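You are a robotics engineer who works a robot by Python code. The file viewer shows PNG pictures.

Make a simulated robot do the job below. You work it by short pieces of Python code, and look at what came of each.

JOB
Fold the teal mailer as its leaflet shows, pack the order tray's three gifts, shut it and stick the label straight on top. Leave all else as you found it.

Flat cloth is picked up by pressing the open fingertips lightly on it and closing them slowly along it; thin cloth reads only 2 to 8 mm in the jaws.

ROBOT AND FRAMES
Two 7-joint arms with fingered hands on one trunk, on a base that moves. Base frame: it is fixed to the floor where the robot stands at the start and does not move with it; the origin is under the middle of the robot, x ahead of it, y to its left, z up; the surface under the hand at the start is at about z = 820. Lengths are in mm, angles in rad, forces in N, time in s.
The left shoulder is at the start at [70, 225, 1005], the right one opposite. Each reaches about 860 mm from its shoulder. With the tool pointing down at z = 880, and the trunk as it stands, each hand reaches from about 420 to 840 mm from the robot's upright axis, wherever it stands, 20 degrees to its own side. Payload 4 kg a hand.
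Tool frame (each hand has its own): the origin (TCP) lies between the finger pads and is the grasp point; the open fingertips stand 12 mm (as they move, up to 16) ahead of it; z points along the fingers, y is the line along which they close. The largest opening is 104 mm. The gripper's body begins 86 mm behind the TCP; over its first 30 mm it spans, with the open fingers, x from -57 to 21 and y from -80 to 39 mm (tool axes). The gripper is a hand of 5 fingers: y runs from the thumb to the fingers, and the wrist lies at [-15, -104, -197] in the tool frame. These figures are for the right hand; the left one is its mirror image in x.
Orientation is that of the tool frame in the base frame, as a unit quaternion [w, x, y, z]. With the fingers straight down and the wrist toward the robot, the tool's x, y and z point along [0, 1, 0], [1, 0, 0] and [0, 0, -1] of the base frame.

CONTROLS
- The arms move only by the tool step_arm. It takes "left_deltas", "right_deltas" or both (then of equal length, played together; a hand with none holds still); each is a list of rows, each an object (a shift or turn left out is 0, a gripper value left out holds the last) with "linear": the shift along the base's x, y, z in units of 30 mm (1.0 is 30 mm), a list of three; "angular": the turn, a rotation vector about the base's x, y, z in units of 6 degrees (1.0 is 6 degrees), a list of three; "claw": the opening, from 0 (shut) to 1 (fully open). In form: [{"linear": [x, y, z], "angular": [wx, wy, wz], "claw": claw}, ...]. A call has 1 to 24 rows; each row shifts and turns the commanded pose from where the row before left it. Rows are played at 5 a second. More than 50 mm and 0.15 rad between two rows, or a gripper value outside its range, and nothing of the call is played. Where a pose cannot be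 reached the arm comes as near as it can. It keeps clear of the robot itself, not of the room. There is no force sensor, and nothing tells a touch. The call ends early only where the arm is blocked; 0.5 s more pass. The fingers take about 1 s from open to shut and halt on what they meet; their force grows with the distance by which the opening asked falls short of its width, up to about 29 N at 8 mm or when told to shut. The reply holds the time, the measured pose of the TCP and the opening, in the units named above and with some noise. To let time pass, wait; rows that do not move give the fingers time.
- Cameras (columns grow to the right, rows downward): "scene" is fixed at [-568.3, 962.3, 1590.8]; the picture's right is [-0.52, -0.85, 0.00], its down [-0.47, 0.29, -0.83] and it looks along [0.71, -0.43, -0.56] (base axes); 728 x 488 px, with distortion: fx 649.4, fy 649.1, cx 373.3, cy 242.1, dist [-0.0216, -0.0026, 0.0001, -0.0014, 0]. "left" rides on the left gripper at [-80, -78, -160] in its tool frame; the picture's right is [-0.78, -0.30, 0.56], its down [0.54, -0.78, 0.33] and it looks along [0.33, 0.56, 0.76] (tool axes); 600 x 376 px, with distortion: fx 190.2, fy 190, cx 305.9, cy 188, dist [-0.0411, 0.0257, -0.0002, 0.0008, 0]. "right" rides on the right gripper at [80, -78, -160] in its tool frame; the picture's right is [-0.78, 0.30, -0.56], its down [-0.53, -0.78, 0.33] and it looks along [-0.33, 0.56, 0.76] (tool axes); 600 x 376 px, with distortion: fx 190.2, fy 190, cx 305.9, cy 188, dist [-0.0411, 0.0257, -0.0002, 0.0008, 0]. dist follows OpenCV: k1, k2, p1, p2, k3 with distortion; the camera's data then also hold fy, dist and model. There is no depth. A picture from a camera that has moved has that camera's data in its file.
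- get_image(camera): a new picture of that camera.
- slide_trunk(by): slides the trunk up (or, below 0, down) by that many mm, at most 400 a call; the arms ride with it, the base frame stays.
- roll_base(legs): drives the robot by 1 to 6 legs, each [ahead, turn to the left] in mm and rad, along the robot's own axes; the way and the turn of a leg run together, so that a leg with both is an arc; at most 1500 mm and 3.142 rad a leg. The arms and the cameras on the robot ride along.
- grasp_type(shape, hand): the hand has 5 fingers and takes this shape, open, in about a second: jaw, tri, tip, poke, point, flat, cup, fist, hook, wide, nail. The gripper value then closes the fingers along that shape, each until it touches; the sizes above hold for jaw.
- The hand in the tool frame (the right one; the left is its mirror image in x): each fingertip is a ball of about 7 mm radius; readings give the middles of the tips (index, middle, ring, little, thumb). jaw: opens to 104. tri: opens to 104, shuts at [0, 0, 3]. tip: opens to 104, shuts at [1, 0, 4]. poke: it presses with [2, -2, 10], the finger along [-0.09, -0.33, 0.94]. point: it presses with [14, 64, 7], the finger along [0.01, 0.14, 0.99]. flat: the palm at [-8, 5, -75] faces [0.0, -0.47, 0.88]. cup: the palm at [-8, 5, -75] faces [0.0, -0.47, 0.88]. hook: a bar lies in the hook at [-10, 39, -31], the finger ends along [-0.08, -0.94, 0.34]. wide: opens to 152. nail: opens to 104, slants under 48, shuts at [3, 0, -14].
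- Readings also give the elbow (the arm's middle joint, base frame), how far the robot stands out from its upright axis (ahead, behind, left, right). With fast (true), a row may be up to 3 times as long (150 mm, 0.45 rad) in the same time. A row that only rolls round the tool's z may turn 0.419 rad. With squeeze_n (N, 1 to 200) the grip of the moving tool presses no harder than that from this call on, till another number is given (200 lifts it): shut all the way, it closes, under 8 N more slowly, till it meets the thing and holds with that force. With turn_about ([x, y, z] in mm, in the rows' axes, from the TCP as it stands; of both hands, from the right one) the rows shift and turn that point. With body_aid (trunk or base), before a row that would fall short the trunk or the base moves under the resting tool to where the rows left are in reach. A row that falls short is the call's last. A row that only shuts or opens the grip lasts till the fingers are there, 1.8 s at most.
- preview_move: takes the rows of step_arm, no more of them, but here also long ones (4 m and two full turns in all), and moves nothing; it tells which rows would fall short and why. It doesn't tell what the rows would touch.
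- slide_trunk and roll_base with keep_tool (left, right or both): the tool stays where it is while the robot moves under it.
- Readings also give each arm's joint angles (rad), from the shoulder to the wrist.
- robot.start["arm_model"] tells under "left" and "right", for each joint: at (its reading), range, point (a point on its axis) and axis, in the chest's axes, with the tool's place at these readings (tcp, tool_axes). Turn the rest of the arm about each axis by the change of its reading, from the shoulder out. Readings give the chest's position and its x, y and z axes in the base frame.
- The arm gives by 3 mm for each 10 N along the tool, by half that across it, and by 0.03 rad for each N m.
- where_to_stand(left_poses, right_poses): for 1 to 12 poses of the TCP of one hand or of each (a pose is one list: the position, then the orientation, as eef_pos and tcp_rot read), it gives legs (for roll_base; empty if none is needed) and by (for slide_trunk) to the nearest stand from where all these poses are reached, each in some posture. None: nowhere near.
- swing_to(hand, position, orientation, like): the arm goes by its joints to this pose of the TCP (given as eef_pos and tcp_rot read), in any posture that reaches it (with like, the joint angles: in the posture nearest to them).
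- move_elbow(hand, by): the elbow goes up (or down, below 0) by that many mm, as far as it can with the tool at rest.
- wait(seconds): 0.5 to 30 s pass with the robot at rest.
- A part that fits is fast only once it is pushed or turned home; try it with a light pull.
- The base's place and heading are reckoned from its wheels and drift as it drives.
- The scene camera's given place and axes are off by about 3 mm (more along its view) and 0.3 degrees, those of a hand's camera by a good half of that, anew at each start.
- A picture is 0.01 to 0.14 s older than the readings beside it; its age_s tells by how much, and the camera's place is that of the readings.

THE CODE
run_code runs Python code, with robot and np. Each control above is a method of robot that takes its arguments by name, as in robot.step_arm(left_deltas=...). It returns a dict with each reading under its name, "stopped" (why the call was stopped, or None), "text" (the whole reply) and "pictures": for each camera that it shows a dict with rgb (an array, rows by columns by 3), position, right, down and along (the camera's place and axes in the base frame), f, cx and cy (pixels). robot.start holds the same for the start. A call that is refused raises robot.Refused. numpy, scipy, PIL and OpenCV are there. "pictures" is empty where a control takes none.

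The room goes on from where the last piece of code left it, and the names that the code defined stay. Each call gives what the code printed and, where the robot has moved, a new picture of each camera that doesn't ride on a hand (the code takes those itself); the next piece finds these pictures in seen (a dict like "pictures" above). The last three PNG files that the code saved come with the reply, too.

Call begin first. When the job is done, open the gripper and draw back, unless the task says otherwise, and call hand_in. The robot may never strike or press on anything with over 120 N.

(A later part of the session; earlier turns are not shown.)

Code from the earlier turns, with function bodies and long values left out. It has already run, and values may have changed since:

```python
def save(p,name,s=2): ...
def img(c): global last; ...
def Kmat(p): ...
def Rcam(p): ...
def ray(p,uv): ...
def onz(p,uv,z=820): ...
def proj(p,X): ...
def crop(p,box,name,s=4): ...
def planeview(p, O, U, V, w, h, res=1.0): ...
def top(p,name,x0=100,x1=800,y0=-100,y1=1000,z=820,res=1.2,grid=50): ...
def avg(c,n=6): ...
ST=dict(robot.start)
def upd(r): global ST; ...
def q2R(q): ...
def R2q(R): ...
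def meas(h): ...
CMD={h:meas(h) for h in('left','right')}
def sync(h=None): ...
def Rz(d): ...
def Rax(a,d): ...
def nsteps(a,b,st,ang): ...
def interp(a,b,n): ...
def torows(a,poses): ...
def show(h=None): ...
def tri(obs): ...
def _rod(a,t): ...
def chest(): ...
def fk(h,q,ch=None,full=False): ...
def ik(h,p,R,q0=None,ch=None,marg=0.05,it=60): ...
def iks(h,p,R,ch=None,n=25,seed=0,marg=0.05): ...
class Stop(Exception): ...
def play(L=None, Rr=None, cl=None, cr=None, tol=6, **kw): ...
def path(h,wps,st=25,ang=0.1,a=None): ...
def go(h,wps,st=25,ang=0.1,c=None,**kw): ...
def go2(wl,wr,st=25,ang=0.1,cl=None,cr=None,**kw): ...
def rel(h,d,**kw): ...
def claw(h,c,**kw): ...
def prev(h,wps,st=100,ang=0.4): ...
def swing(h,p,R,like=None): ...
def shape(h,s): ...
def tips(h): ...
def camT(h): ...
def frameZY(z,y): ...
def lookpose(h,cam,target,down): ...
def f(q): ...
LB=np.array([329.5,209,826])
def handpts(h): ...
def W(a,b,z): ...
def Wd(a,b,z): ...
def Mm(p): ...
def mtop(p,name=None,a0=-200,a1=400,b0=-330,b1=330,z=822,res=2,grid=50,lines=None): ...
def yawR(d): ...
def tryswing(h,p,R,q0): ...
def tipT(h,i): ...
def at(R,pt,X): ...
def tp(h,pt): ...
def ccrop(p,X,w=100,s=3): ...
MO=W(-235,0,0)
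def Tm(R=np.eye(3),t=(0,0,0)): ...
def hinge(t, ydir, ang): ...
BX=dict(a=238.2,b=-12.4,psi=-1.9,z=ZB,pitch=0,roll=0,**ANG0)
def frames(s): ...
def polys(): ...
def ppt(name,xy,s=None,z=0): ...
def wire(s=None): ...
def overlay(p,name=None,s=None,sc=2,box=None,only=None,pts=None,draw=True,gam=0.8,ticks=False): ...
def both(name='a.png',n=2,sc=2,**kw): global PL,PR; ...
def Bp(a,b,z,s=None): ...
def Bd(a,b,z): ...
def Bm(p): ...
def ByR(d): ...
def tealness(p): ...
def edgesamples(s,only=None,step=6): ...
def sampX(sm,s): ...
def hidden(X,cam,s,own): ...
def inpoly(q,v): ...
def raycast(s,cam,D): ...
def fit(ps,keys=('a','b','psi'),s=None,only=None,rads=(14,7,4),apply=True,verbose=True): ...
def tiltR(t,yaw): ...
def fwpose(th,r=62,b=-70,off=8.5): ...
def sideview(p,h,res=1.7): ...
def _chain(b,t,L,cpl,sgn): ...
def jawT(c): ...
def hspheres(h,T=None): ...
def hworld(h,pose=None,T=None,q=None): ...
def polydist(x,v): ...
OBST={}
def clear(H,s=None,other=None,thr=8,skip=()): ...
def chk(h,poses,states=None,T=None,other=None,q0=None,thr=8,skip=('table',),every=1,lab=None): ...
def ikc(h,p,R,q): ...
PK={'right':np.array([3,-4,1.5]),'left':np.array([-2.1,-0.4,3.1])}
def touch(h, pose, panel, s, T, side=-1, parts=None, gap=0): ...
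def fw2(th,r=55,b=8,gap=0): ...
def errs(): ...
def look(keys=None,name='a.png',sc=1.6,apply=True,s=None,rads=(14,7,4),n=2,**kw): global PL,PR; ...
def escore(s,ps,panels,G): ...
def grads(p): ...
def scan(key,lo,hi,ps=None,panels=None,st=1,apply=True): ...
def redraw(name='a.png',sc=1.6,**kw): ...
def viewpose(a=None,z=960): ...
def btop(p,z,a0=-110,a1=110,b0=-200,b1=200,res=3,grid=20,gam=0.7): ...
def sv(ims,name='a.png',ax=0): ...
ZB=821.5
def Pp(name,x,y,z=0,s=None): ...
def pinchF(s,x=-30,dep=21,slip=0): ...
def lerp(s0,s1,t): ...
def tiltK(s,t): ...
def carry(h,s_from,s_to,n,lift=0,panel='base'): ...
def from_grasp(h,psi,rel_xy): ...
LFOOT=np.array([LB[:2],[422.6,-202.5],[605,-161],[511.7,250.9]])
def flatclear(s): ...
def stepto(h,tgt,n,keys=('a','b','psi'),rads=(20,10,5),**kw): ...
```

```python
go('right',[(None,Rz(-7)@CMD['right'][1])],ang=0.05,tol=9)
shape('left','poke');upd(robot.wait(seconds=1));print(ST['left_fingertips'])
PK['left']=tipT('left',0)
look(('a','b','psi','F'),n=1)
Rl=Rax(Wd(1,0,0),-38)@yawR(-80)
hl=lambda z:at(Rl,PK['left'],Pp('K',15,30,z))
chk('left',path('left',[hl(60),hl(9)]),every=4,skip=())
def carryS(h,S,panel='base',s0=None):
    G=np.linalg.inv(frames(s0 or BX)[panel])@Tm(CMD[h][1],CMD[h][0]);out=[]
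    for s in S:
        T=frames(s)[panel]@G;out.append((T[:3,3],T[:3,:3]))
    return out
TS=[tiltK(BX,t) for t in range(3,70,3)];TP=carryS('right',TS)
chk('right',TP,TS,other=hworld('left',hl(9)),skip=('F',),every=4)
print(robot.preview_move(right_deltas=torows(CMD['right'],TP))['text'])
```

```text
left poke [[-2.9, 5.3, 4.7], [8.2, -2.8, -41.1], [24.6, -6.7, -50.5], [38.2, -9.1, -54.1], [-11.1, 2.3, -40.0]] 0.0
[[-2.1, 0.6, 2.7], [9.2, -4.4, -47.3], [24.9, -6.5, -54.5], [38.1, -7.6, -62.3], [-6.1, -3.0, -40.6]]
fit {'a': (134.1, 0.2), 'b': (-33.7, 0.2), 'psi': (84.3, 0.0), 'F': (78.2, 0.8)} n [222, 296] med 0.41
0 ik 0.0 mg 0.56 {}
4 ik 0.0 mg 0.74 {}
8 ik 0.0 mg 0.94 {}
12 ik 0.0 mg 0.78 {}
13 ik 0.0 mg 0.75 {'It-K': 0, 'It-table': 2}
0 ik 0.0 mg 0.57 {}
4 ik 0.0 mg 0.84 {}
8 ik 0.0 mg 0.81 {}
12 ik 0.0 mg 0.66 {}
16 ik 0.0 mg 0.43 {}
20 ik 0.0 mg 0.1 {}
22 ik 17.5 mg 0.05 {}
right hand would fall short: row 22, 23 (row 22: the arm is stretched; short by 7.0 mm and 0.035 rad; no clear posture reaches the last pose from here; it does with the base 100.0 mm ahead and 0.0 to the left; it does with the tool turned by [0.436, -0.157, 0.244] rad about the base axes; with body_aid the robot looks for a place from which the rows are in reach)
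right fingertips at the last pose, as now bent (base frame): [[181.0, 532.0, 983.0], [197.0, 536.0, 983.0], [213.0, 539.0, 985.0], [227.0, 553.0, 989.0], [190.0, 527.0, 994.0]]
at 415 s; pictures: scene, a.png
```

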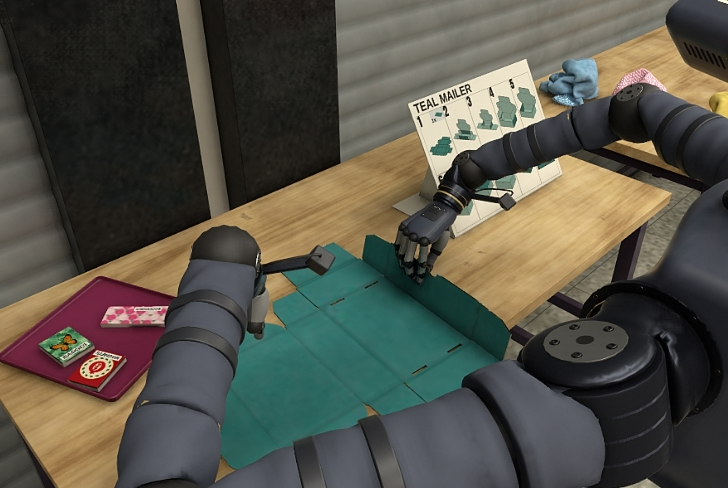

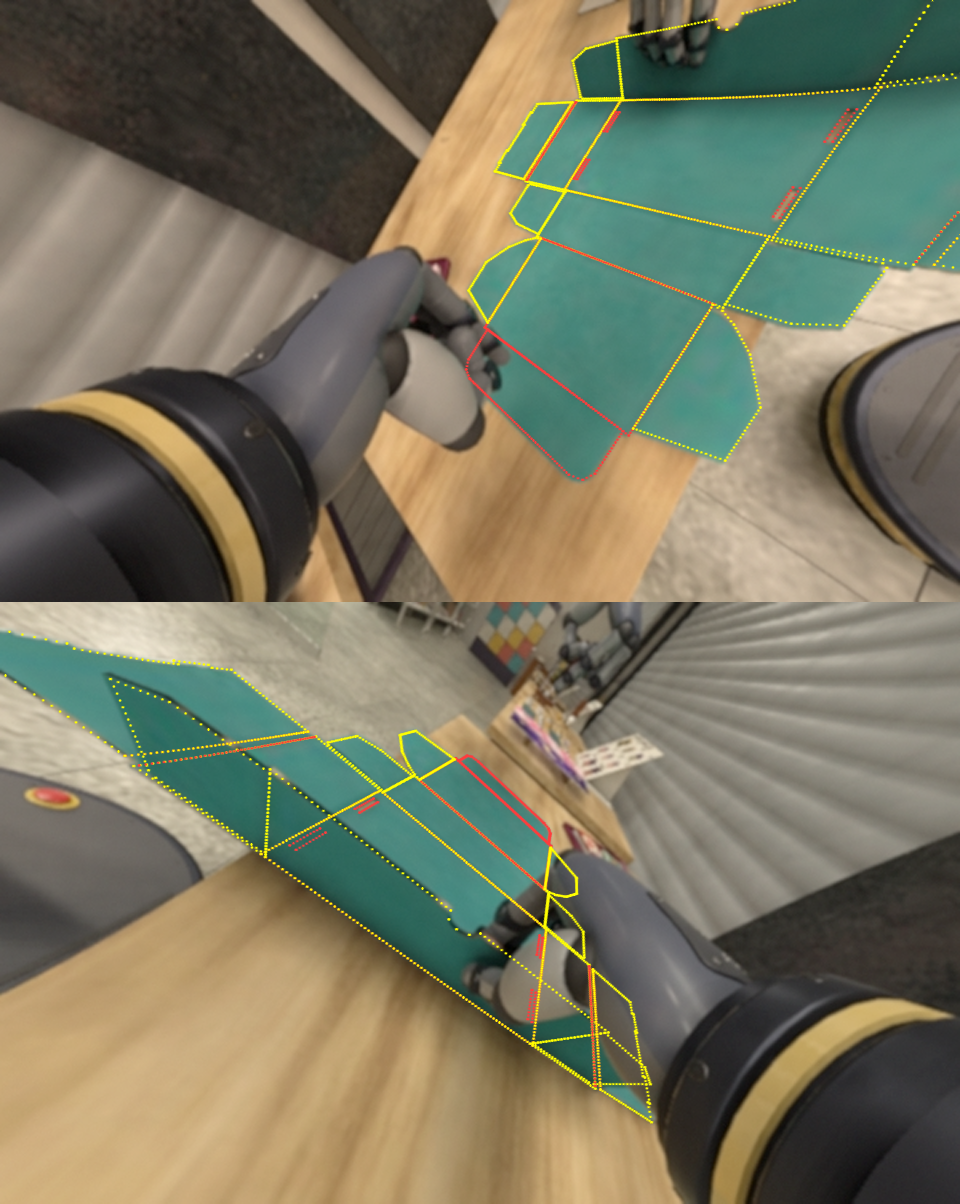

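```python
go('left',[hl(60),hl(18)],st=25,tol=9);go('left',[hl(3)],st=4,tol=12);print(Bm(tips('left'))[0],errs())
B0=dict(BX);home=CMD['right']
play(Rr=TP[:10],tol=12);print(errs(),Bm(tips('left'))[0])
s=look(('a','b','psi','z','pitch','K','F'),s=TS[9],apply=False,sc=1.4,n=1)
```

```text
[105.5 -15.8 825.5] [[0.8, 1.0, 1.2], [1.0, -0.8, -0.1]]
[[2.1, -1.2, 4.2], [0.4, -1.5, -0.8]] [105.4 -16.6 828.5]
fit {'a': (133.6, 0.3), 'b': (-23.0, 0.2), 'psi': (84.1, 0.1), 'z': (863.3, 0.3), 'pitch': (29.6, 0.2), 'K': (29.0, 0.3), 'F': (82.2, 1.2)} n [44, 292] med 0.3
at 421 s; pictures: scene, a.png
```

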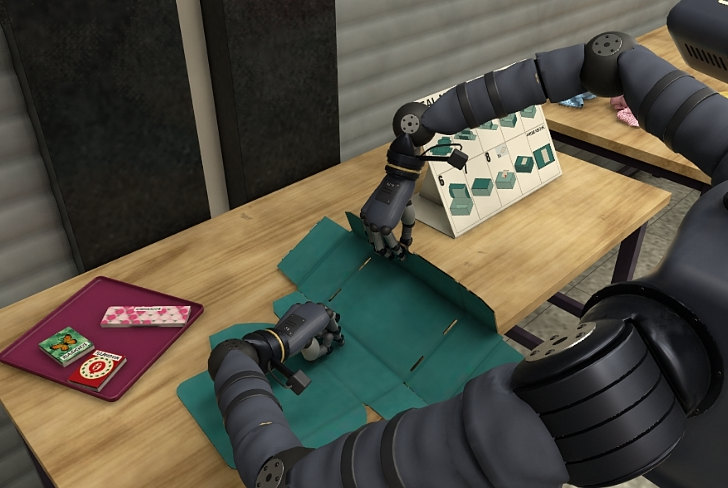

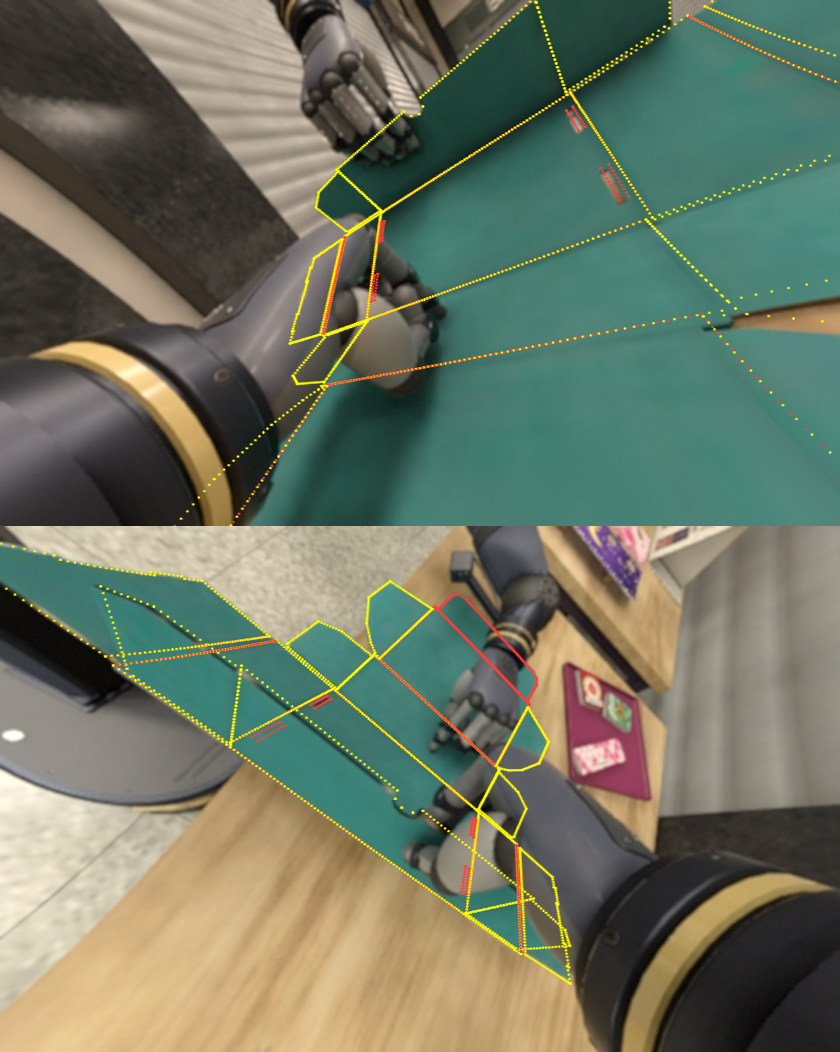

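```python
play(Rr=TP[10:21],tol=12);print(errs());upd(robot.wait(seconds=2))
s=look(('a','b','psi','z','pitch','K','F'),s=TS[20],apply=False,sc=1.2,n=1,name='b.png')
play(Rr=TP[10:20][::-1],tol=12)
go('left',[hl(30),(CMD['left'][0]+Wd(0,60,150),None),(W(90,260,1090),yawR(-45))],st=25,tol=12)
play(Rr=TP[:10][::-1]+[(home[0]-[0,0,2],home[1])],tol=12)
BX.update(K=30)
look(('a','b','psi','K','LID','F'),sc=1.3,rads=(20,10,5));
```

```text
[[0.2, -0.5, 3.9], [0.7, -0.6, -1.4]]
fit {'a': (136.6, 0.4), 'b': (8.7, 0.2), 'psi': (83.9, 0.1), 'z': (890.5, 0.6), 'pitch': (61.8, 0.2), 'K': (61.9, 0.3), 'F': (80.8, 1.4)} n [20, 244] med 0.32
fit {'a': (139.2, 0.2), 'b': (-32.5, 0.1), 'psi': (81.9, 0.0), 'K': (31.7, 0.5), 'LID': (-1.6, 0.7), 'F': (78.1, 0.5)} n [237, 279] med 0.38
at 436 s; pictures: scene, b.png, a.png
```

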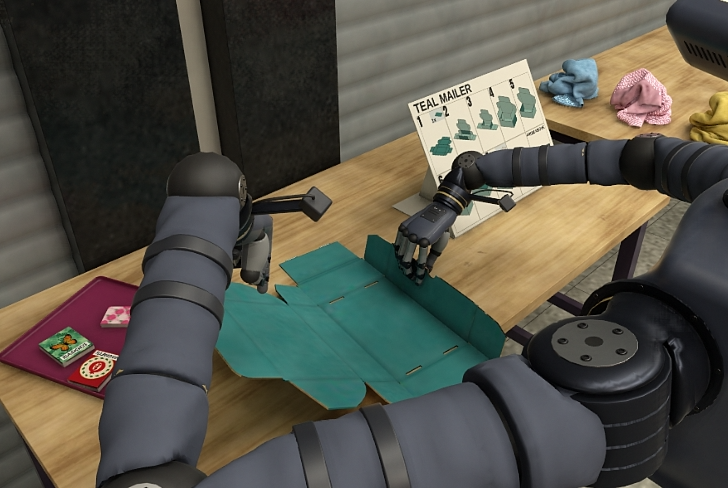

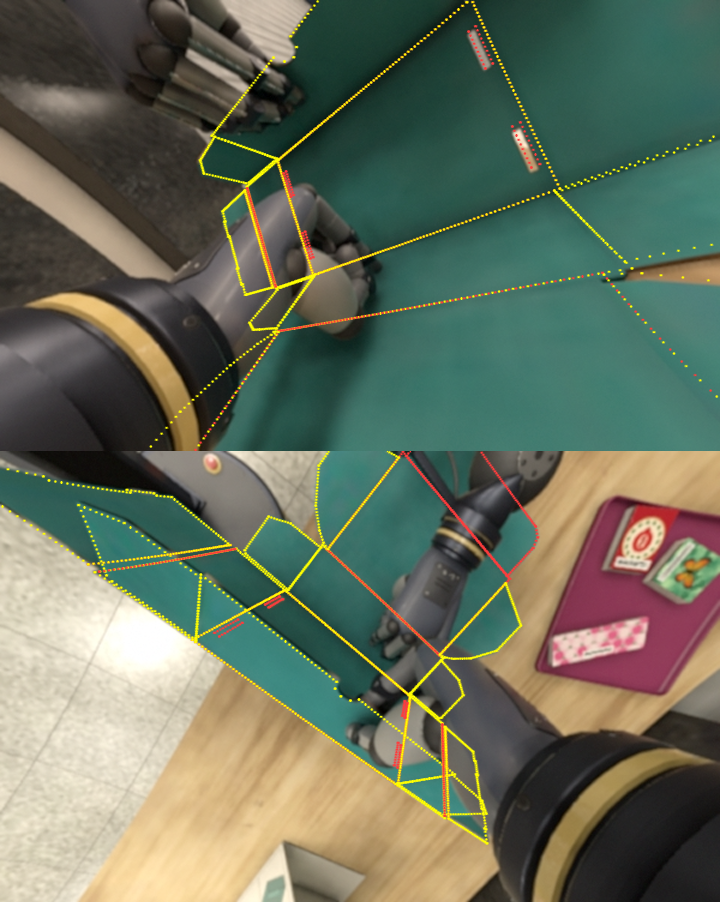

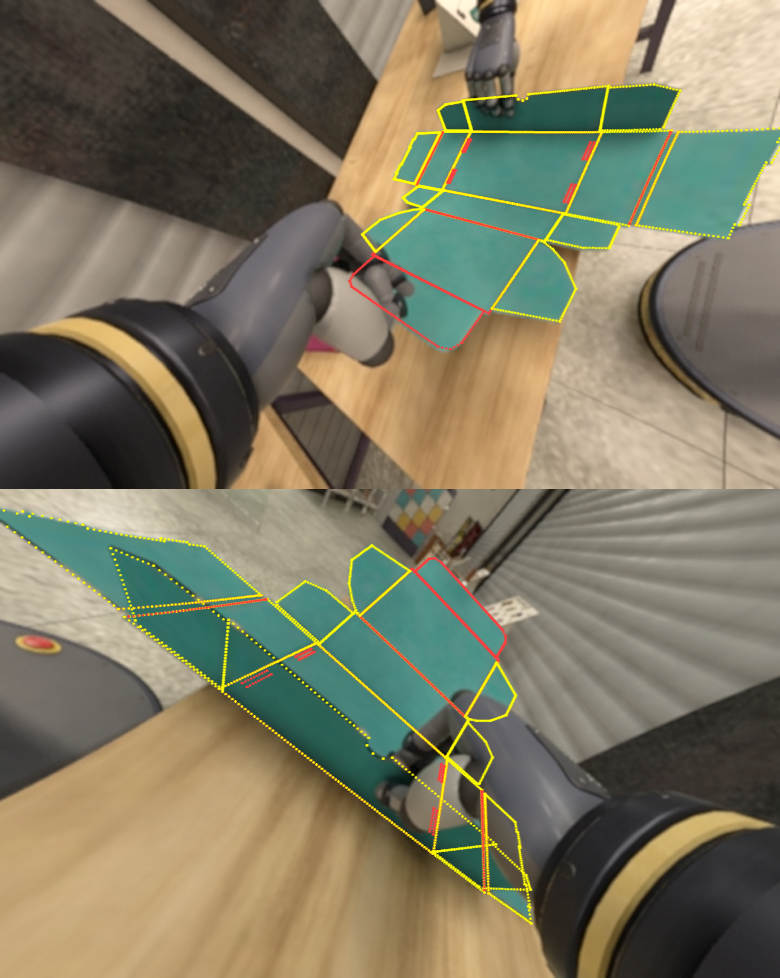

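```python
FT={'left':np.array([11.2,105.9,-18.9]),'right':np.array([-11.2,105.9,-18.9])}
def leanR(yaw,lean,roll=0):
    R=ByR(yaw);return R@Rax([1,0,0],-lean)@Rax([0,0.88,0.47],roll)
print(Bm(Bp(0,0,0)+leanR(180,57)@np.array([0,0.88,0.47])*100))
def kw(th,r=60,b=0,gap=0,yaw=190):
    c,s=np.cos(np.radians(th)),np.sin(np.radians(th))
    R=leanR(yaw,np.interp(th,[35,90,140],[58,42,15]))
    return touch('left',at(R,FT['left'],Bp(76+r*c+9*s,b,ZB+r*s-9*c)),'K',dict(BX,K=th),'flat',gap=gap)
k0=kw(33,gap=3)
wl=[(k0[0]+Bd(170,50,200),k0[1]),(k0[0]+Bd(170,50,30),k0[1]),(k0[0]+Bd(60,0,10),k0[1]),k0]
q=chk('left',path('left',wl),T='flat',every=3,skip=(),thr=15)
ths=list(range(35,141,15))
holdA=(Bp(5,10,826),leanR(-65,0));holdB=at(leanR(-90,38),[0,0,3],Bp(-42,20,829))
chk('left',[kw(t) for t in ths],[dict(BX,K=t) for t in ths],T='flat',lab=ths,q0=q,skip=())
print('holdA');chk('right',[holdA]*4,[dict(BX,K=t) for t in (32,70,85,100)],T=jawT(0.7),skip=('table','base'),thr=15)
print('holdB');chk('right',[holdB]*3,[dict(BX,K=t) for t in (110,125,138)],T='poke',skip=('table',),thr=15)
```

```text
[-87.3   0.   48.2]
0 ik 0.0 mg 0.56 {}
3 ik 0.0 mg 0.68 {}
6 ik 0.0 mg 0.55 {}
9 ik 0.0 mg 0.54 {}
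12 ik 0.0 mg 0.16 {}
15 ik 0.0 mg 0.05 {'Mm-T': -9, 'Rt-T': -9, 'Mt-T': -9, 'It-T': -8, 'Im-T': -4, 'Rm-T': -1, 'Mp-T': 12}
18 ik 34.1 mg 0.19 {'wrist-table': -46, 'palm-table': -32, 'cam-table': -26, 'fore-table': -13, 'Tp-table': -12, 'Tm-table': 15}
21 ik 47.6 mg 0.12 {'wrist-table': -46, 'fore-table': -40, 'palm-table': -32, 'cam-table': -26, 'Tp-table': -19, 'Tm-table': -10, 'Lp-table': -8}
24 ik 47.3 mg 0.23 {'fore-table': -42, 'wrist-table': -37, 'palm-table': -29, 'cam-table': -19, 'Tp-table': -19, 'Ip-table': -10, 'Mp-table': -10}
27 ik 35.8 mg 0.33 {'fore-table': -43, 'wrist-table': -27, 'Tp-table': -19, 'palm-table': -19, 'Mp-table': -10, 'Lp-table': -10, 'Ip-table': -10}
35 ik 32.5 mg 0.33 {'fore-table': -43, 'wrist-table': -31, 'palm-table': -23, 'Tp-table': -19, 'cam-table': -14, 'Ip-table': -10, 'Mp-table': -10}
50 ik 50.5 mg 0.29 {'wrist-table': -46, 'fore-table': -42, 'palm-table': -32, 'cam-table': -26, 'Tp-table': -19, 'Tm-table': -10, 'Lp-table': -5}
65 ik 0.0 mg 0.41 {'wrist-table': -38, 'fore-table': -34, 'palm-table': -28, 'cam-table': -20, 'Tp-table': -16, 'Mt-K': 0, 'Tm-table': 3}
80 ik 0.0 mg 0.51 {'wrist-table': -11, 'fore-table': -6, 'palm-table': -6, 'Mt-K': 0, 'Tp-table': 0, 'cam-table': 5, 'It-K': 7}
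95 ik 0.0 mg 0.6 {'Mt-K': 0, 'It-K': 7}
110 ik 0.0 mg 0.69 {'Mt-K': 0, 'It-K': 7}
125 ik 0.0 mg 0.75 {'Mt-K': 0, 'It-K': 7}
140 ik 0.0 mg 0.78 {'Mt-K': 0, 'It-K': 7}
holdA
0 ik 0.0 mg 0.26 {}
1 ik 0.0 mg 0.49 {}
2 ik 0.0 mg 0.68 {}
3 ik 0.0 mg 0.8 {'cam-DL': -26, 'cam-LID': -13}
holdB
0 ik 0.0 mg 0.45 {'Lm-F': -6, 'Lp-F': -6, 'palm-F': -5, 'palm-FL': -4, 'Lt-F': -3, 'It-base': -2, 'wrist-FL': -1}
1 ik 0.0 mg 0.52 {'Lm-F': -6, 'Lp-F': -6, 'palm-F': -5, 'palm-FL': -4, 'Lt-F': -3, 'It-base': -2, 'wrist-FL': -1}
2 ik 0.0 mg 0.58 {'wrist-DL': -15, 'Lm-F': -6, 'Lp-F': -6, 'palm-F': -5, 'palm-FL': -4, 'Lt-F': -3, 'palm-DL': -3}
at 436 s; pictures: none, as the robot has not moved
```

```python
def kw(th,r=60,b=0,gap=0,yaw=195):
    c,s=np.cos(np.radians(th)),np.sin(np.radians(th))
    R=leanR(yaw,np.interp(th,[35,90,140],[24,8,-15]))
    return touch('left',at(R,FT['left'],Bp(76+r*c+9*s,b,ZB+r*s-9*c)),'K',dict(BX,K=th),'flat',gap=gap)
k0=kw(33,gap=3)
wl=[(k0[0]+Bd(200,90,200),k0[1]),(k0[0]+Bd(250,90,30),k0[1]),(k0[0]+Bd(60,0,5),k0[1]),k0]
q=chk('left',path('left',wl),T='flat',every=3,skip=(),thr=15)
chk('left',[kw(t) for t in ths],[dict(BX,K=t) for t in ths],T='flat',lab=ths,q0=q,skip=())
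holdA=(Bp(0,5,826),leanR(-25,0))
print('holdA');chk('right',[holdA]*4,[dict(BX,K=t) for t in (32,70,85,100)],T=jawT(0.7),skip=('table','base'),thr=15)
def minclear(H,S,skip=('table','base'),other=None):
    return min([min(list(clear(H,s,other,thr=40,skip=skip).values())+[40]) for s in S])
res=[]
for a in (-45,-35,-25):
  for b in (60,85,105):
    for yaw in (-110,-95,-80,-65):
      for lean in (0,15,30,40):
        ps=at(leanR(yaw,lean),[3,-4,1.5],Bp(a,b,831))
        res.append((minclear(hworld('right',ps,'poke'),[dict(BX,K=138),dict(BX,K=100)],skip=('table','base','SL','PL','IL')),a,b,yaw,lean))
res.sort(reverse=True);print(res[:12])
```

```text
0 ik 0.0 mg 0.58 {}
3 ik 0.0 mg 0.74 {}
6 ik 0.0 mg 0.5 {}
9 ik 0.0 mg 0.47 {}
12 ik 0.0 mg 0.4 {}
15 ik 0.0 mg 0.32 {}
18 ik 0.0 mg 0.46 {}
21 ik 0.0 mg 0.57 {}
24 ik 0.0 mg 0.65 {}
27 ik 0.0 mg 0.75 {'Mt-K': 2, 'It-K': 3, 'It-LID': 6, 'Mm-K': 7, 'Im-K': 7, 'Mm-LID': 7, 'Im-LID': 7}
35 ik 0.0 mg 0.76 {'Mt-K': 0, 'It-K': 1, 'Mm-K': 6, 'Im-K': 6, 'Im-LID': 6, 'It-LID': 6, 'Rt-K': 7}
50 ik 0.0 mg 0.78 {'Mt-K': 0, 'It-K': 2, 'It-LID': 7}
65 ik 0.0 mg 0.8 {'Mt-K': 0, 'It-K': 3}
80 ik 0.0 mg 0.8 {'Mt-K': 0, 'It-K': 3}
95 ik 0.0 mg 0.8 {'Mt-K': 0, 'It-K': 4}
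110 ik 0.0 mg 0.76 {'Mt-K': 0, 'It-K': 5}
125 ik 0.0 mg 0.71 {'Mt-K': 0, 'It-K': 6}
140 ik 0.0 mg 0.67 {'Mt-K': 0, 'It-K': 7}
holdA
0 ik 0.1 mg 0.05 {}
1 ik 0.1 mg 0.05 {}
2 ik 0.1 mg 0.05 {}
3 ik 0.1 mg 0.05 {'Ip-K': 9, 'Im-K': 9}
[(-2, -35, 105, -80, 30), (-2, -35, 85, -80, 30), (-3, -35, 105, -95, 40), (-4, -25, 105, -65, 40), (-4, -35, 85, -95, 40), (-5, -25, 105, -80, 40), (-5, -25, 85, -80, 40), (-5, -35, 105, -80, 40), (-5, -35, 60, -95, 40), (-6, -25, 60, -80, 40), (-6, -35, 85, -80, 40), (-7, -25, 105, -65, 30)]
at 436 s; pictures: none, as the robot has not moved
```

```python
res=[]
for a in (-96,-90,-84,-78):
  for c in (0.5,0.7,0.9):
    for yaw in (-20,-10,0):
        ps=(Bp(a,10,835),leanR(yaw,0));H=hworld('right',ps,jawT(c))
        res.append((minclear(H,[dict(BX,K=135)]),a,c,yaw,list(clear(H,dict(BX,K=135),skip=('table','base')).items())[:3]))
res.sort(key=lambda x:-x[0])
for x in res[:8]:print(x)
go('left',[(W(60,330,1080),yawR(-60))],st=30,tol=9)
shape('left','flat');upd(robot.wait(seconds=1));print(ST['left_fingertips'])
chk('left',path('left',wl[:2]),every=3,skip=(),thr=25)
prev('left',wl,st=60,ang=0.3)
```

```text
(9, -90, 0.5, 0, [])
(9, -90, 0.7, 0, [])
(9, -90, 0.9, 0, [])
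(6, -90, 0.5, -10, [('palm-F', 6), ('Lp-F', 8)])
(6, -90, 0.7, -10, [('palm-F', 6)])
(6, -90, 0.9, -10, [('palm-F', 6)])
(6, -84, 0.5, -10, [('wrist-T', 6)])
(6, -84, 0.7, -10, [('wrist-T', 6)])
left flat [[-10.9, 94.0, -21.7], [10.1, 102.8, -15.4], [33.1, 92.4, -17.8], [56.2, 68.4, -29.0], [-44.6, 54.8, -47.3]] 96.3
[[-12.7, 96.2, -25.5], [10.9, 105.9, -19.8], [33.1, 97.2, -23.5], [54.3, 75.2, -35.8], [-40.6, 56.4, -47.5]]
0 ik 0.0 mg 0.69 {}
3 ik 0.0 mg 0.53 {}
6 ik 0.0 mg 0.52 {}
9 ik 0.0 mg 0.43 {'Mt-T': 22}
12 ik 0.0 mg 0.35 {}
13 ik 0.0 mg 0.32 {}
every row is in reach
left fingertips at the last pose, as now bent (base frame): [[137.0, 600.0, 846.0], [163.0, 597.0, 845.0], [180.0, 614.0, 845.0], [193.0, 645.0, 847.0], [95.0, 632.0, 850.0]]
at 439 s; pictures: scene
```

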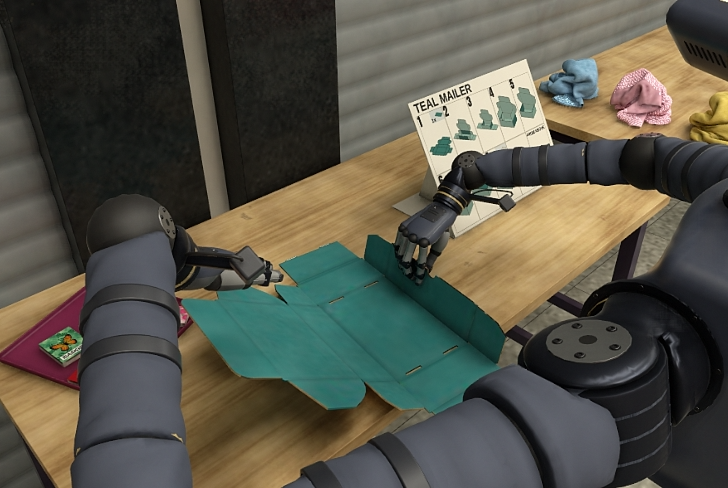

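```python
go('left',wl[:2],st=25,tol=9);show('left')
go('left',wl[2:],st=18,tol=9);show('left')
claw('right',0.45,squeeze_n=200);upd(robot.wait(seconds=0.5));print(ST['right_grip_width'])
assert ST['right_grip_width']>35
go('right',[CMD['right'][0]-CMD['right'][1][:,2]*60,(Bp(-40,5,940),leanR(-25,0))],st=20,tol=9,c=0.65)
look(('a','b','psi','K','F'),sc=1.4);show('right')
```

```text
left pos [ 11.5 918.8 813.4] err [ 0.  -0.3 -0.7] rerr [ 0.  -0.2 -0.1] grip 96.3 elbow [-261.7, 918.2, 1079.2] q [0.824, 0.984, -1.126, 0.667, 2.501, -1.552, -2.058]
left pos [123.9 676.8 785. ] err [ 2.2 -0.5  0.9] rerr [ 0.1  0.  -0.2] grip 96.3 elbow [-208.3, 871.5, 1041.9] q [0.82, 0.744, -1.183, 1.11, 2.339, -0.974, -1.689]
46.1
fit {'a': (137.3, 0.3), 'b': (-31.8, 0.3), 'psi': (82.3, 0.1), 'K': (32.6, 0.1), 'F': (76.4, 0.3)} n [42, 130] med 0.49
right pos [171.4 425.8 938.4] err [-0.1  1.  -1.6] rerr [ 0.1 -0.1  0.1] grip 66.0 elbow [24.3, 97.5, 1313.2] q [1.972, 0.489, -2.398, 1.703, -1.059, 0.291, 2.909]
at 451 s; pictures: scene, a.png
```

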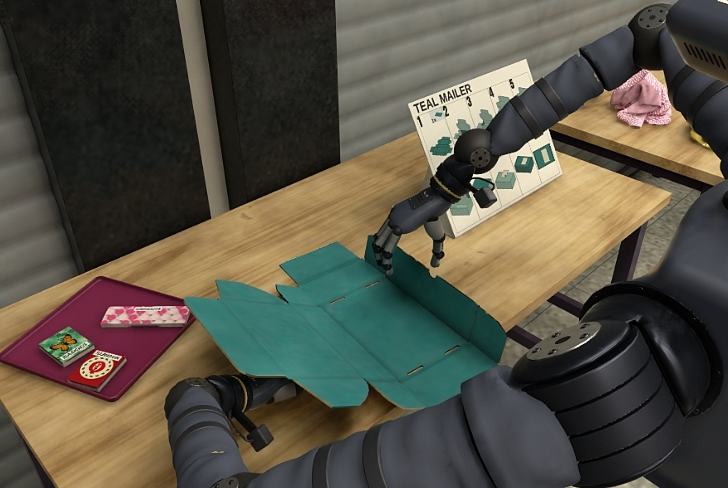

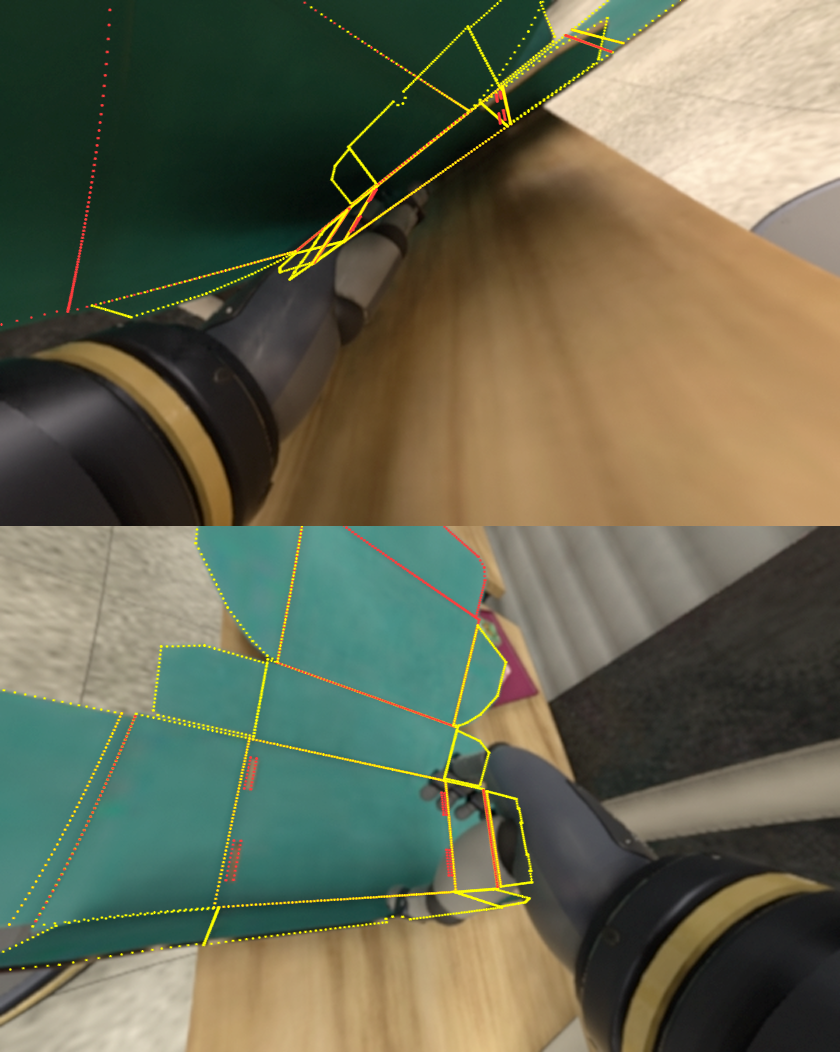

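```python
holdA=(Bp(2,8,840),leanR(-8,0))
go('right',[(Bp(2,8,925),holdA[1]),holdA],st=20,tol=9);go('right',[Bp(2,8,827)],st=4,tol=12);show('right')
for tt in (range(33,58,3),range(60,80,3),range(81,100,3)):
    play(L=[kw(t) for t in tt],tol=12);print(tt[-1],Bm(tips('left'))[1],errs())
BX['K']=95
look(('a','b','psi','K','LID'),sc=1.4,apply=False);
```

```text
right pos [165.1 468.2 834.2] err [2.  1.7 7.2] rerr [ 0.3 -0.2  0.1] grip 68.1 elbow [46.9, 124.4, 1192.8] q [1.541, 0.421, -2.115, 1.401, -0.981, 0.452, 2.37]
57 [116.    1.3 864.5] [[0.0, 0.1, 0.5], [2.4, 1.1, 7.1]]
78 [ 96.2   0.1 885.7] [[-0.2, 0.6, 0.8], [2.7, 1.3, 6.9]]
99 [ 76.2  -2.2 887.1] [[2.2, 0.6, 3.9], [2.5, 0.8, 7.0]]
fit {'a': (137.3, 0.2), 'b': (-29.8, 0.3), 'psi': (82.6, 0.1), 'K': (100.5, 0.3), 'LID': (-3.9, 0.4)} n [128, 41] med 0.39
at 461 s; pictures: scene, a.png
```

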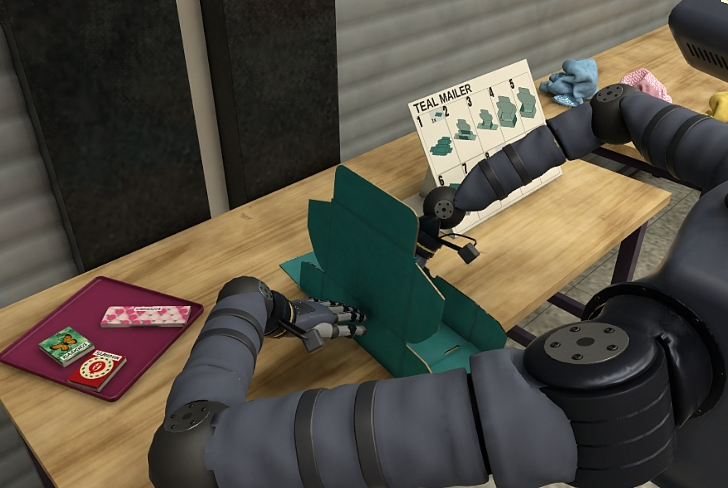

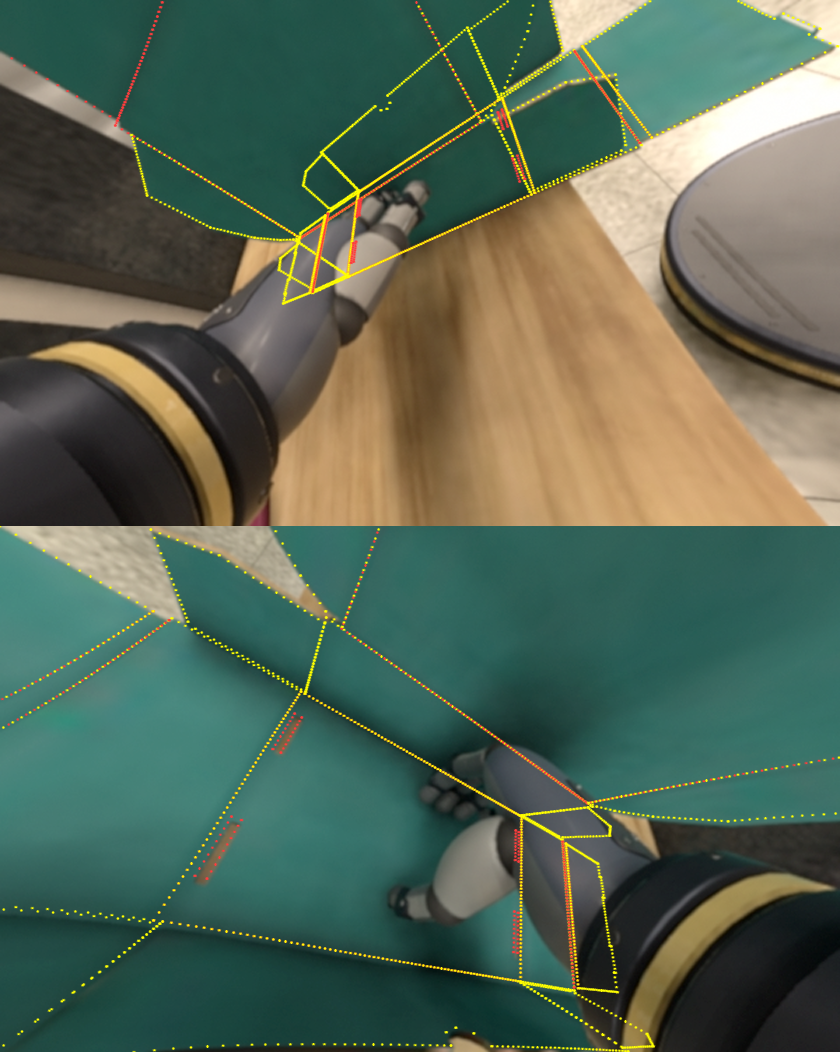

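```python
BX.update(b=-30.5,psi=82.5)
play(L=[kw(t) for t in range(94,54,-5)],tol=12)
BX['K']=62
go('right',[Bp(2,8,850),Bp(-15,8,925),(Bp(-90,8,925),leanR(-3,0))],st=15,tol=12,c=0.8)
look(('a','b','psi','K','LID','F'),sc=1.2,name='b.png');print(ST['right_grip_width'])
go('right',[Bp(-90,8,842)],st=12,tol=6);go('right',[Bp(-90,8,827)],st=4,tol=12);print(Bm(tips('right')));show('right')
for tt in (range(60,100,4),range(100,119,3)):
    play(L=[kw(t,r=57) for t in tt],tol=12);print(tt[-1],Bm(tips('left'))[1],errs())
BX['K']=118
look(('a','b','psi','K','LID'),sc=1.2,apply=False);
```

```text
fit {'a': (136.8, 0.2), 'b': (-36.4, 0.2), 'psi': (82.0, 0.1), 'K': (54.5, 0.8), 'LID': (2.5, 1.1), 'F': (77.5, 6.2)} n [47, 204] med 0.38
82.5
[[ -41.     9.3  829.4]
 [ -42.2   -6.8  830.4]
 [ -41.8  -24.3  832.4]
 [ -41.8  -39.1  848.5]
 [-139.     8.1  828.2]]
right pos [173.6 371.3 831.9] err [2.3 1.  4.9] rerr [ 1.4 -0.7 -0. ] grip 81.9 elbow [24.3, 51.7, 1178.6] q [1.482, 0.67, -2.019, 1.445, -0.894, 0.602, 2.023]
96 [ 79.9  -2.7 878.6] [[2.3, -0.2, -0.1], [2.6, 0.0, 5.1]]
118 [ 55.8  -2.7 879.9] [[1.8, -0.5, 2.0], [2.1, -0.1, 6.5]]
fit {'a': (137.4, 0.3), 'b': (-36.3, 0.3), 'psi': (82.1, 0.1), 'K': (120.4, 0.3), 'LID': (-2.1, 0.4)} n [136, 110] med 1.11
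at 475 s; pictures: scene, b.png, a.png
```

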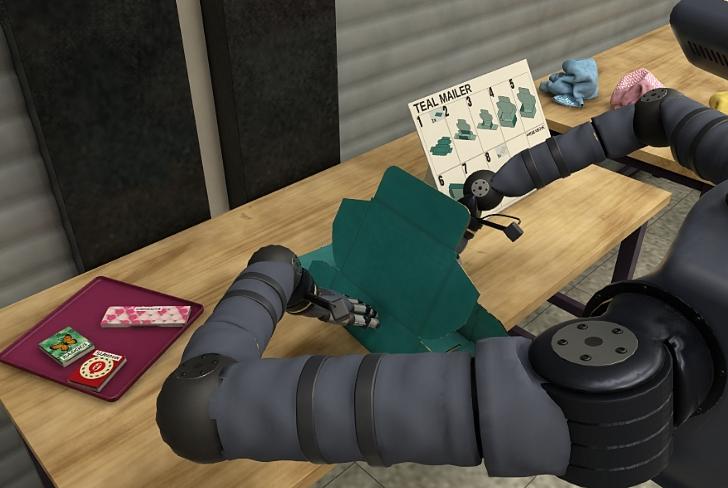

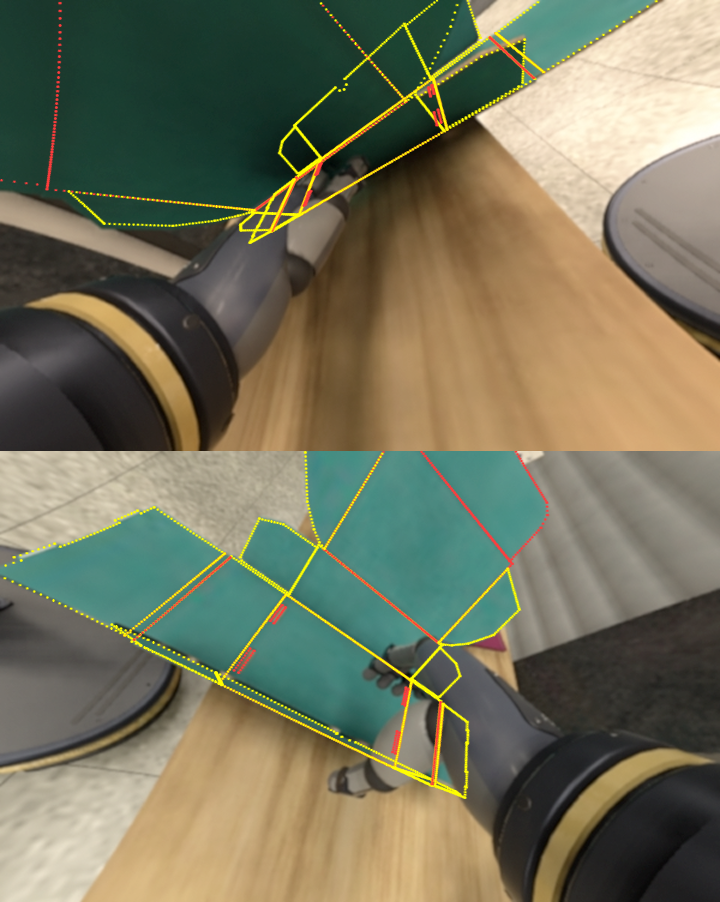

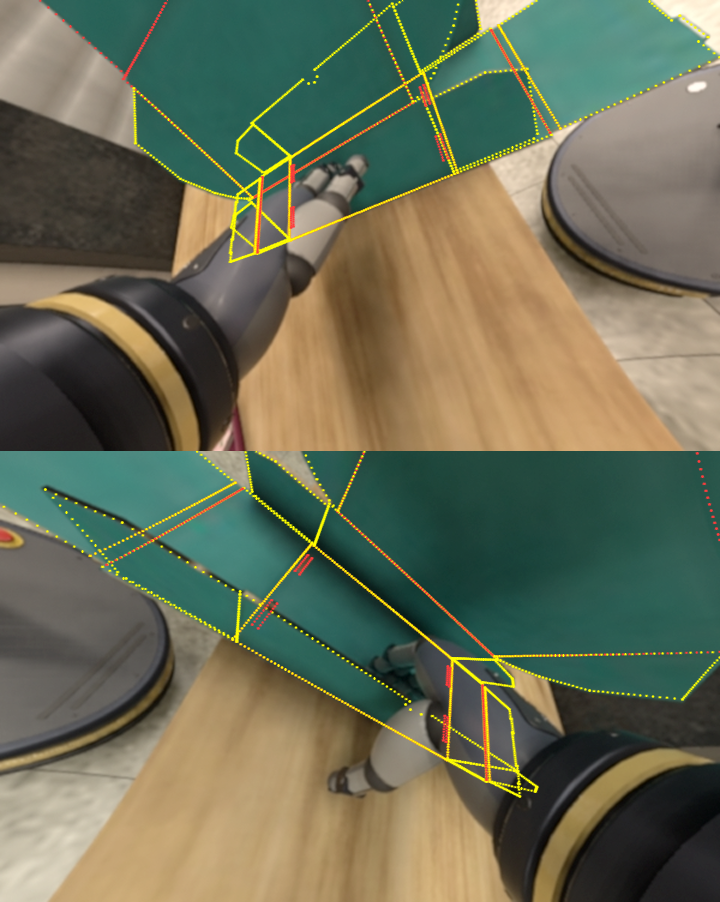

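```python
play(L=[kw(t,r=57) for t in (121,124,127,130,132)],tol=12);print(errs());upd(robot.wait(seconds=3))
BX['K']=133;look(('K','LID'),sc=1.2,apply=False,name='b.png')
play(L=[kw(t,r=57) for t in range(129,70,-3)],tol=12);upd(robot.wait(seconds=3))
BX['K']=90;look(('a','b','psi','K','LID'),sc=1.2,apply=False);
```

```text
[[2.4, -0.9, 1.4], [2.2, -0.6, 6.9]]
fit {'K': (133.8, 0.2), 'LID': (-2.3, 0.4)} n [135, 101] med 0.87
fit {'a': (137.7, 0.4), 'b': (-37.5, 0.3), 'psi': (81.8, 0.1), 'K': (102.0, 0.5), 'LID': (-1.1, 0.9)} n [96, 107] med 0.88
at 486 s; pictures: scene, b.png, a.png
```

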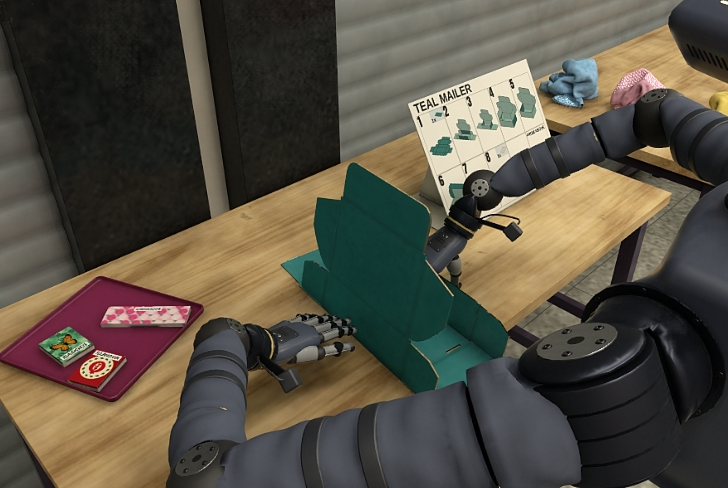

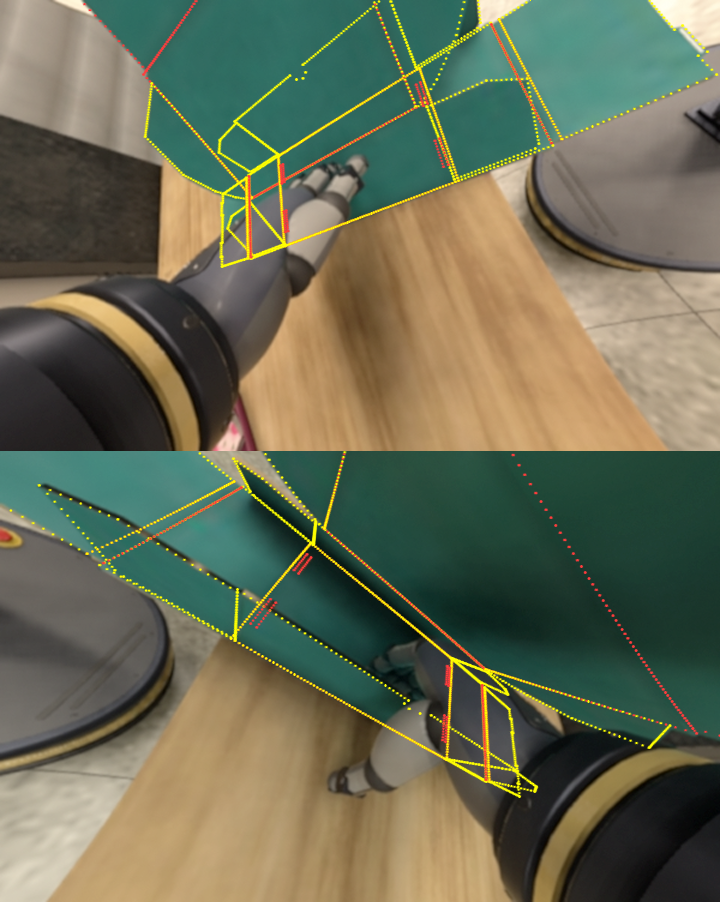

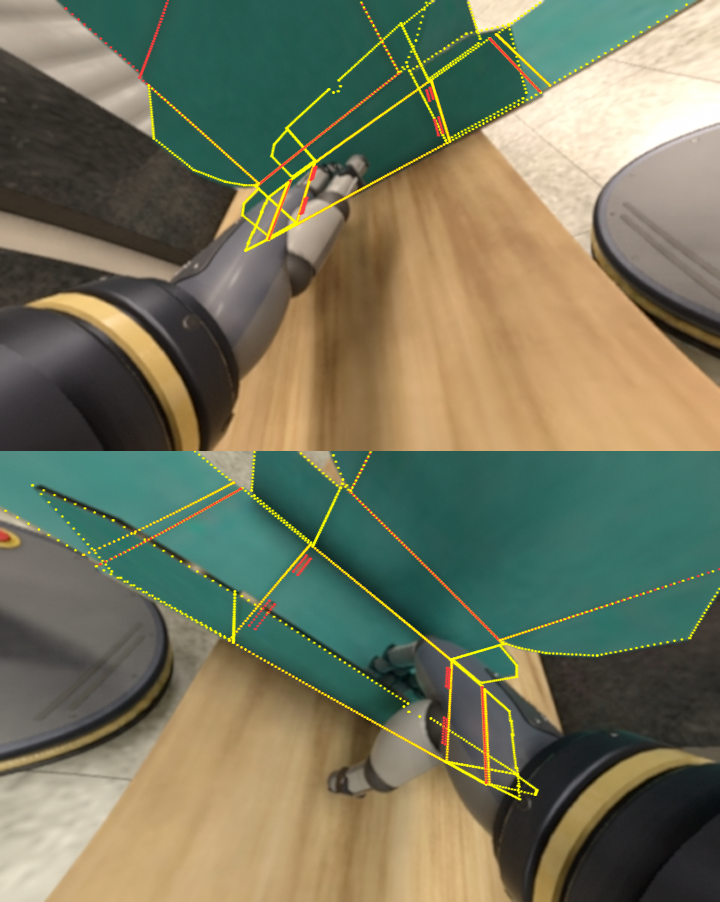

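```python
BX.update(a=137.5,b=-37,psi=82,K=102,LID=-1)
go('left',[CMD['left'][0]+Bd(60,0,60),(W(90,230,1150),leanR(190,0))],st=25,tol=12)
shape('left','jaw');claw('left',0.5);upd(robot.wait(seconds=5))
look(('a','b','psi','K','LID','F'),sc=1.4);show()
def topgrip(th,x=-40):
    s=dict(BX,K=th);return (Pp('T',x,50,0,s),leanR(185,10))
chk('left',path('left',[(topgrip(102)[0]+[0,0,50],topgrip(102)[1]),topgrip(102)]),other=hworld('right'),skip=(),every=3)
```

```text
left jaw [[-5.6, 58.3, 3.2], [11.4, 60.1, 3.9], [28.5, 63.6, -1.3], [45.2, 61.0, -22.1], [-11.4, -51.5, 4.2]] 99.6
fit {'a': (138.4, 0.3), 'b': (-37.2, 0.2), 'psi': (82.1, 0.1), 'K': (102.4, 0.4), 'LID': (-1.9, 0.6), 'F': (77.5, 2.1)} n [257, 106] med 0.38
left pos [  69.8  709.6 1148.5] err [ 2.7 -0.5 -1.5] rerr [-0.1 -0.1 -0.2] grip 51.9 elbow [-209.5, 922.9, 1234.7] q [1.679, 0.97, -1.302, 1.592, 2.117, -1.482, -0.792]
right pos [173.9 372.5 834. ] err [2.6 2.2 7. ] rerr [ 1.7 -0.8 -0.1] grip 83.2 elbow [23.2, 52.2, 1177.9] q [1.485, 0.674, -2.016, 1.449, -0.892, 0.602, 2.023]
0 ik 0.0 mg 0.55 {}
3 ik 0.0 mg 0.62 {}
6 ik 0.0 mg 0.68 {}
9 ik 0.0 mg 0.74 {}
11 ik 0.0 mg 0.79 {}
at 498 s; pictures: scene, a.png
```

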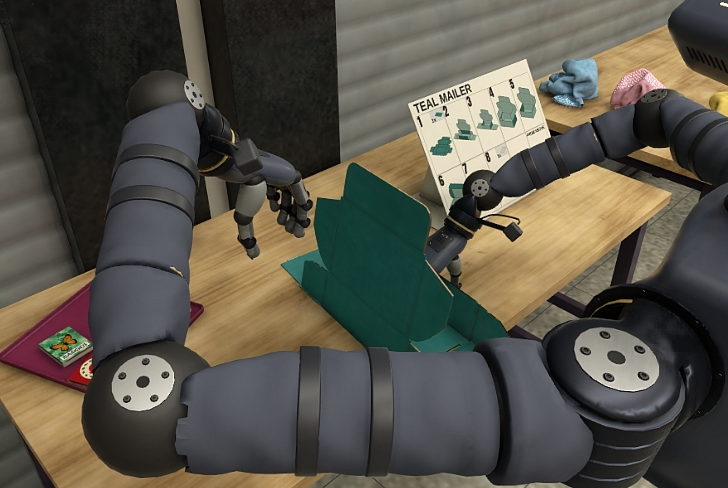

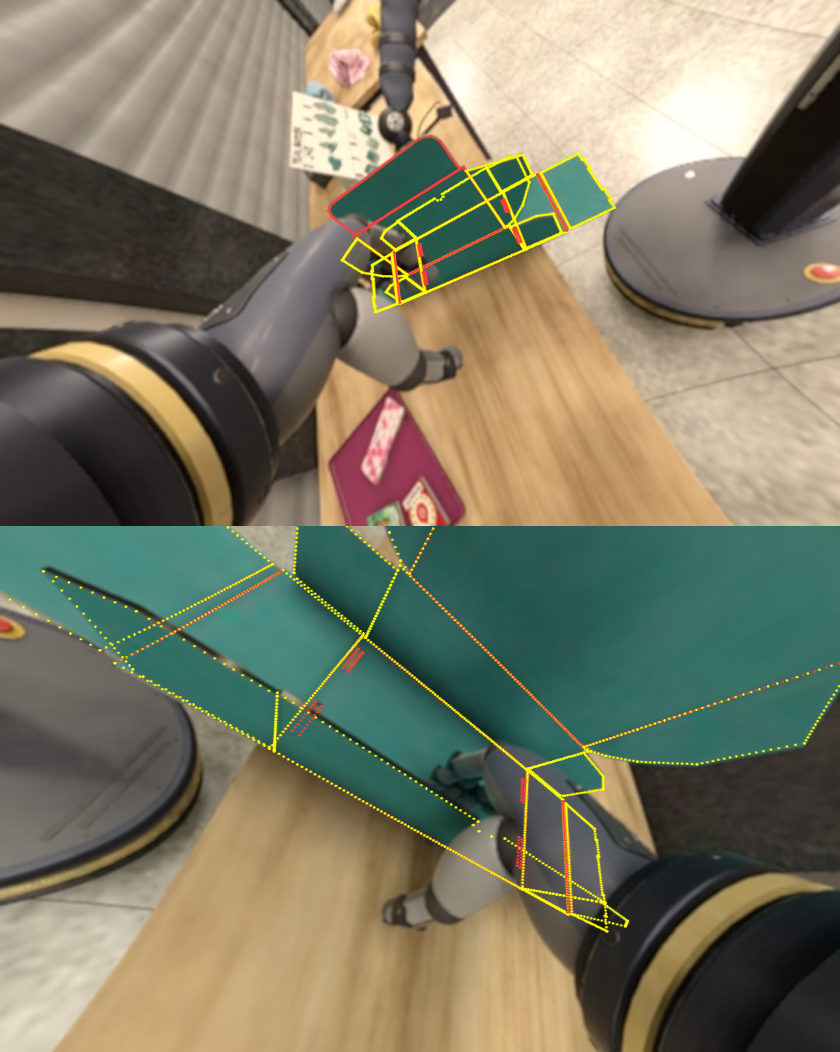

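```python
BX.update(K=102,LID=-1.5)
go('left',[(topgrip(102)[0]+[0,0,50],topgrip(102)[1]),topgrip(102)],st=20,tol=9)
def pull(th,back):
    go('left',[topgrip(t) for t in np.arange(back,th-5.3-.01,-2)],st=15,tol=9);upd(robot.wait(seconds=1))
    BX['K']=th;look(('K','LID'),n=1,name='b.png',sc=1.1)
    go('left',[topgrip(t) for t in np.arange(th-4,back+.01,2)],st=15,tol=9);upd(robot.wait(seconds=2))
    BX['K']=back;look(('K','LID'),sc=1.3)
pull(86,96)
```

```text
fit {'K': (88.1, 0.5), 'LID': (-3.0, 0.7)} n [217, 118] med 0.86
fit {'K': (90.6, 0.5), 'LID': (-1.3, 0.7)} n [262, 113] med 0.37
at 509 s; pictures: scene, b.png, a.png
```

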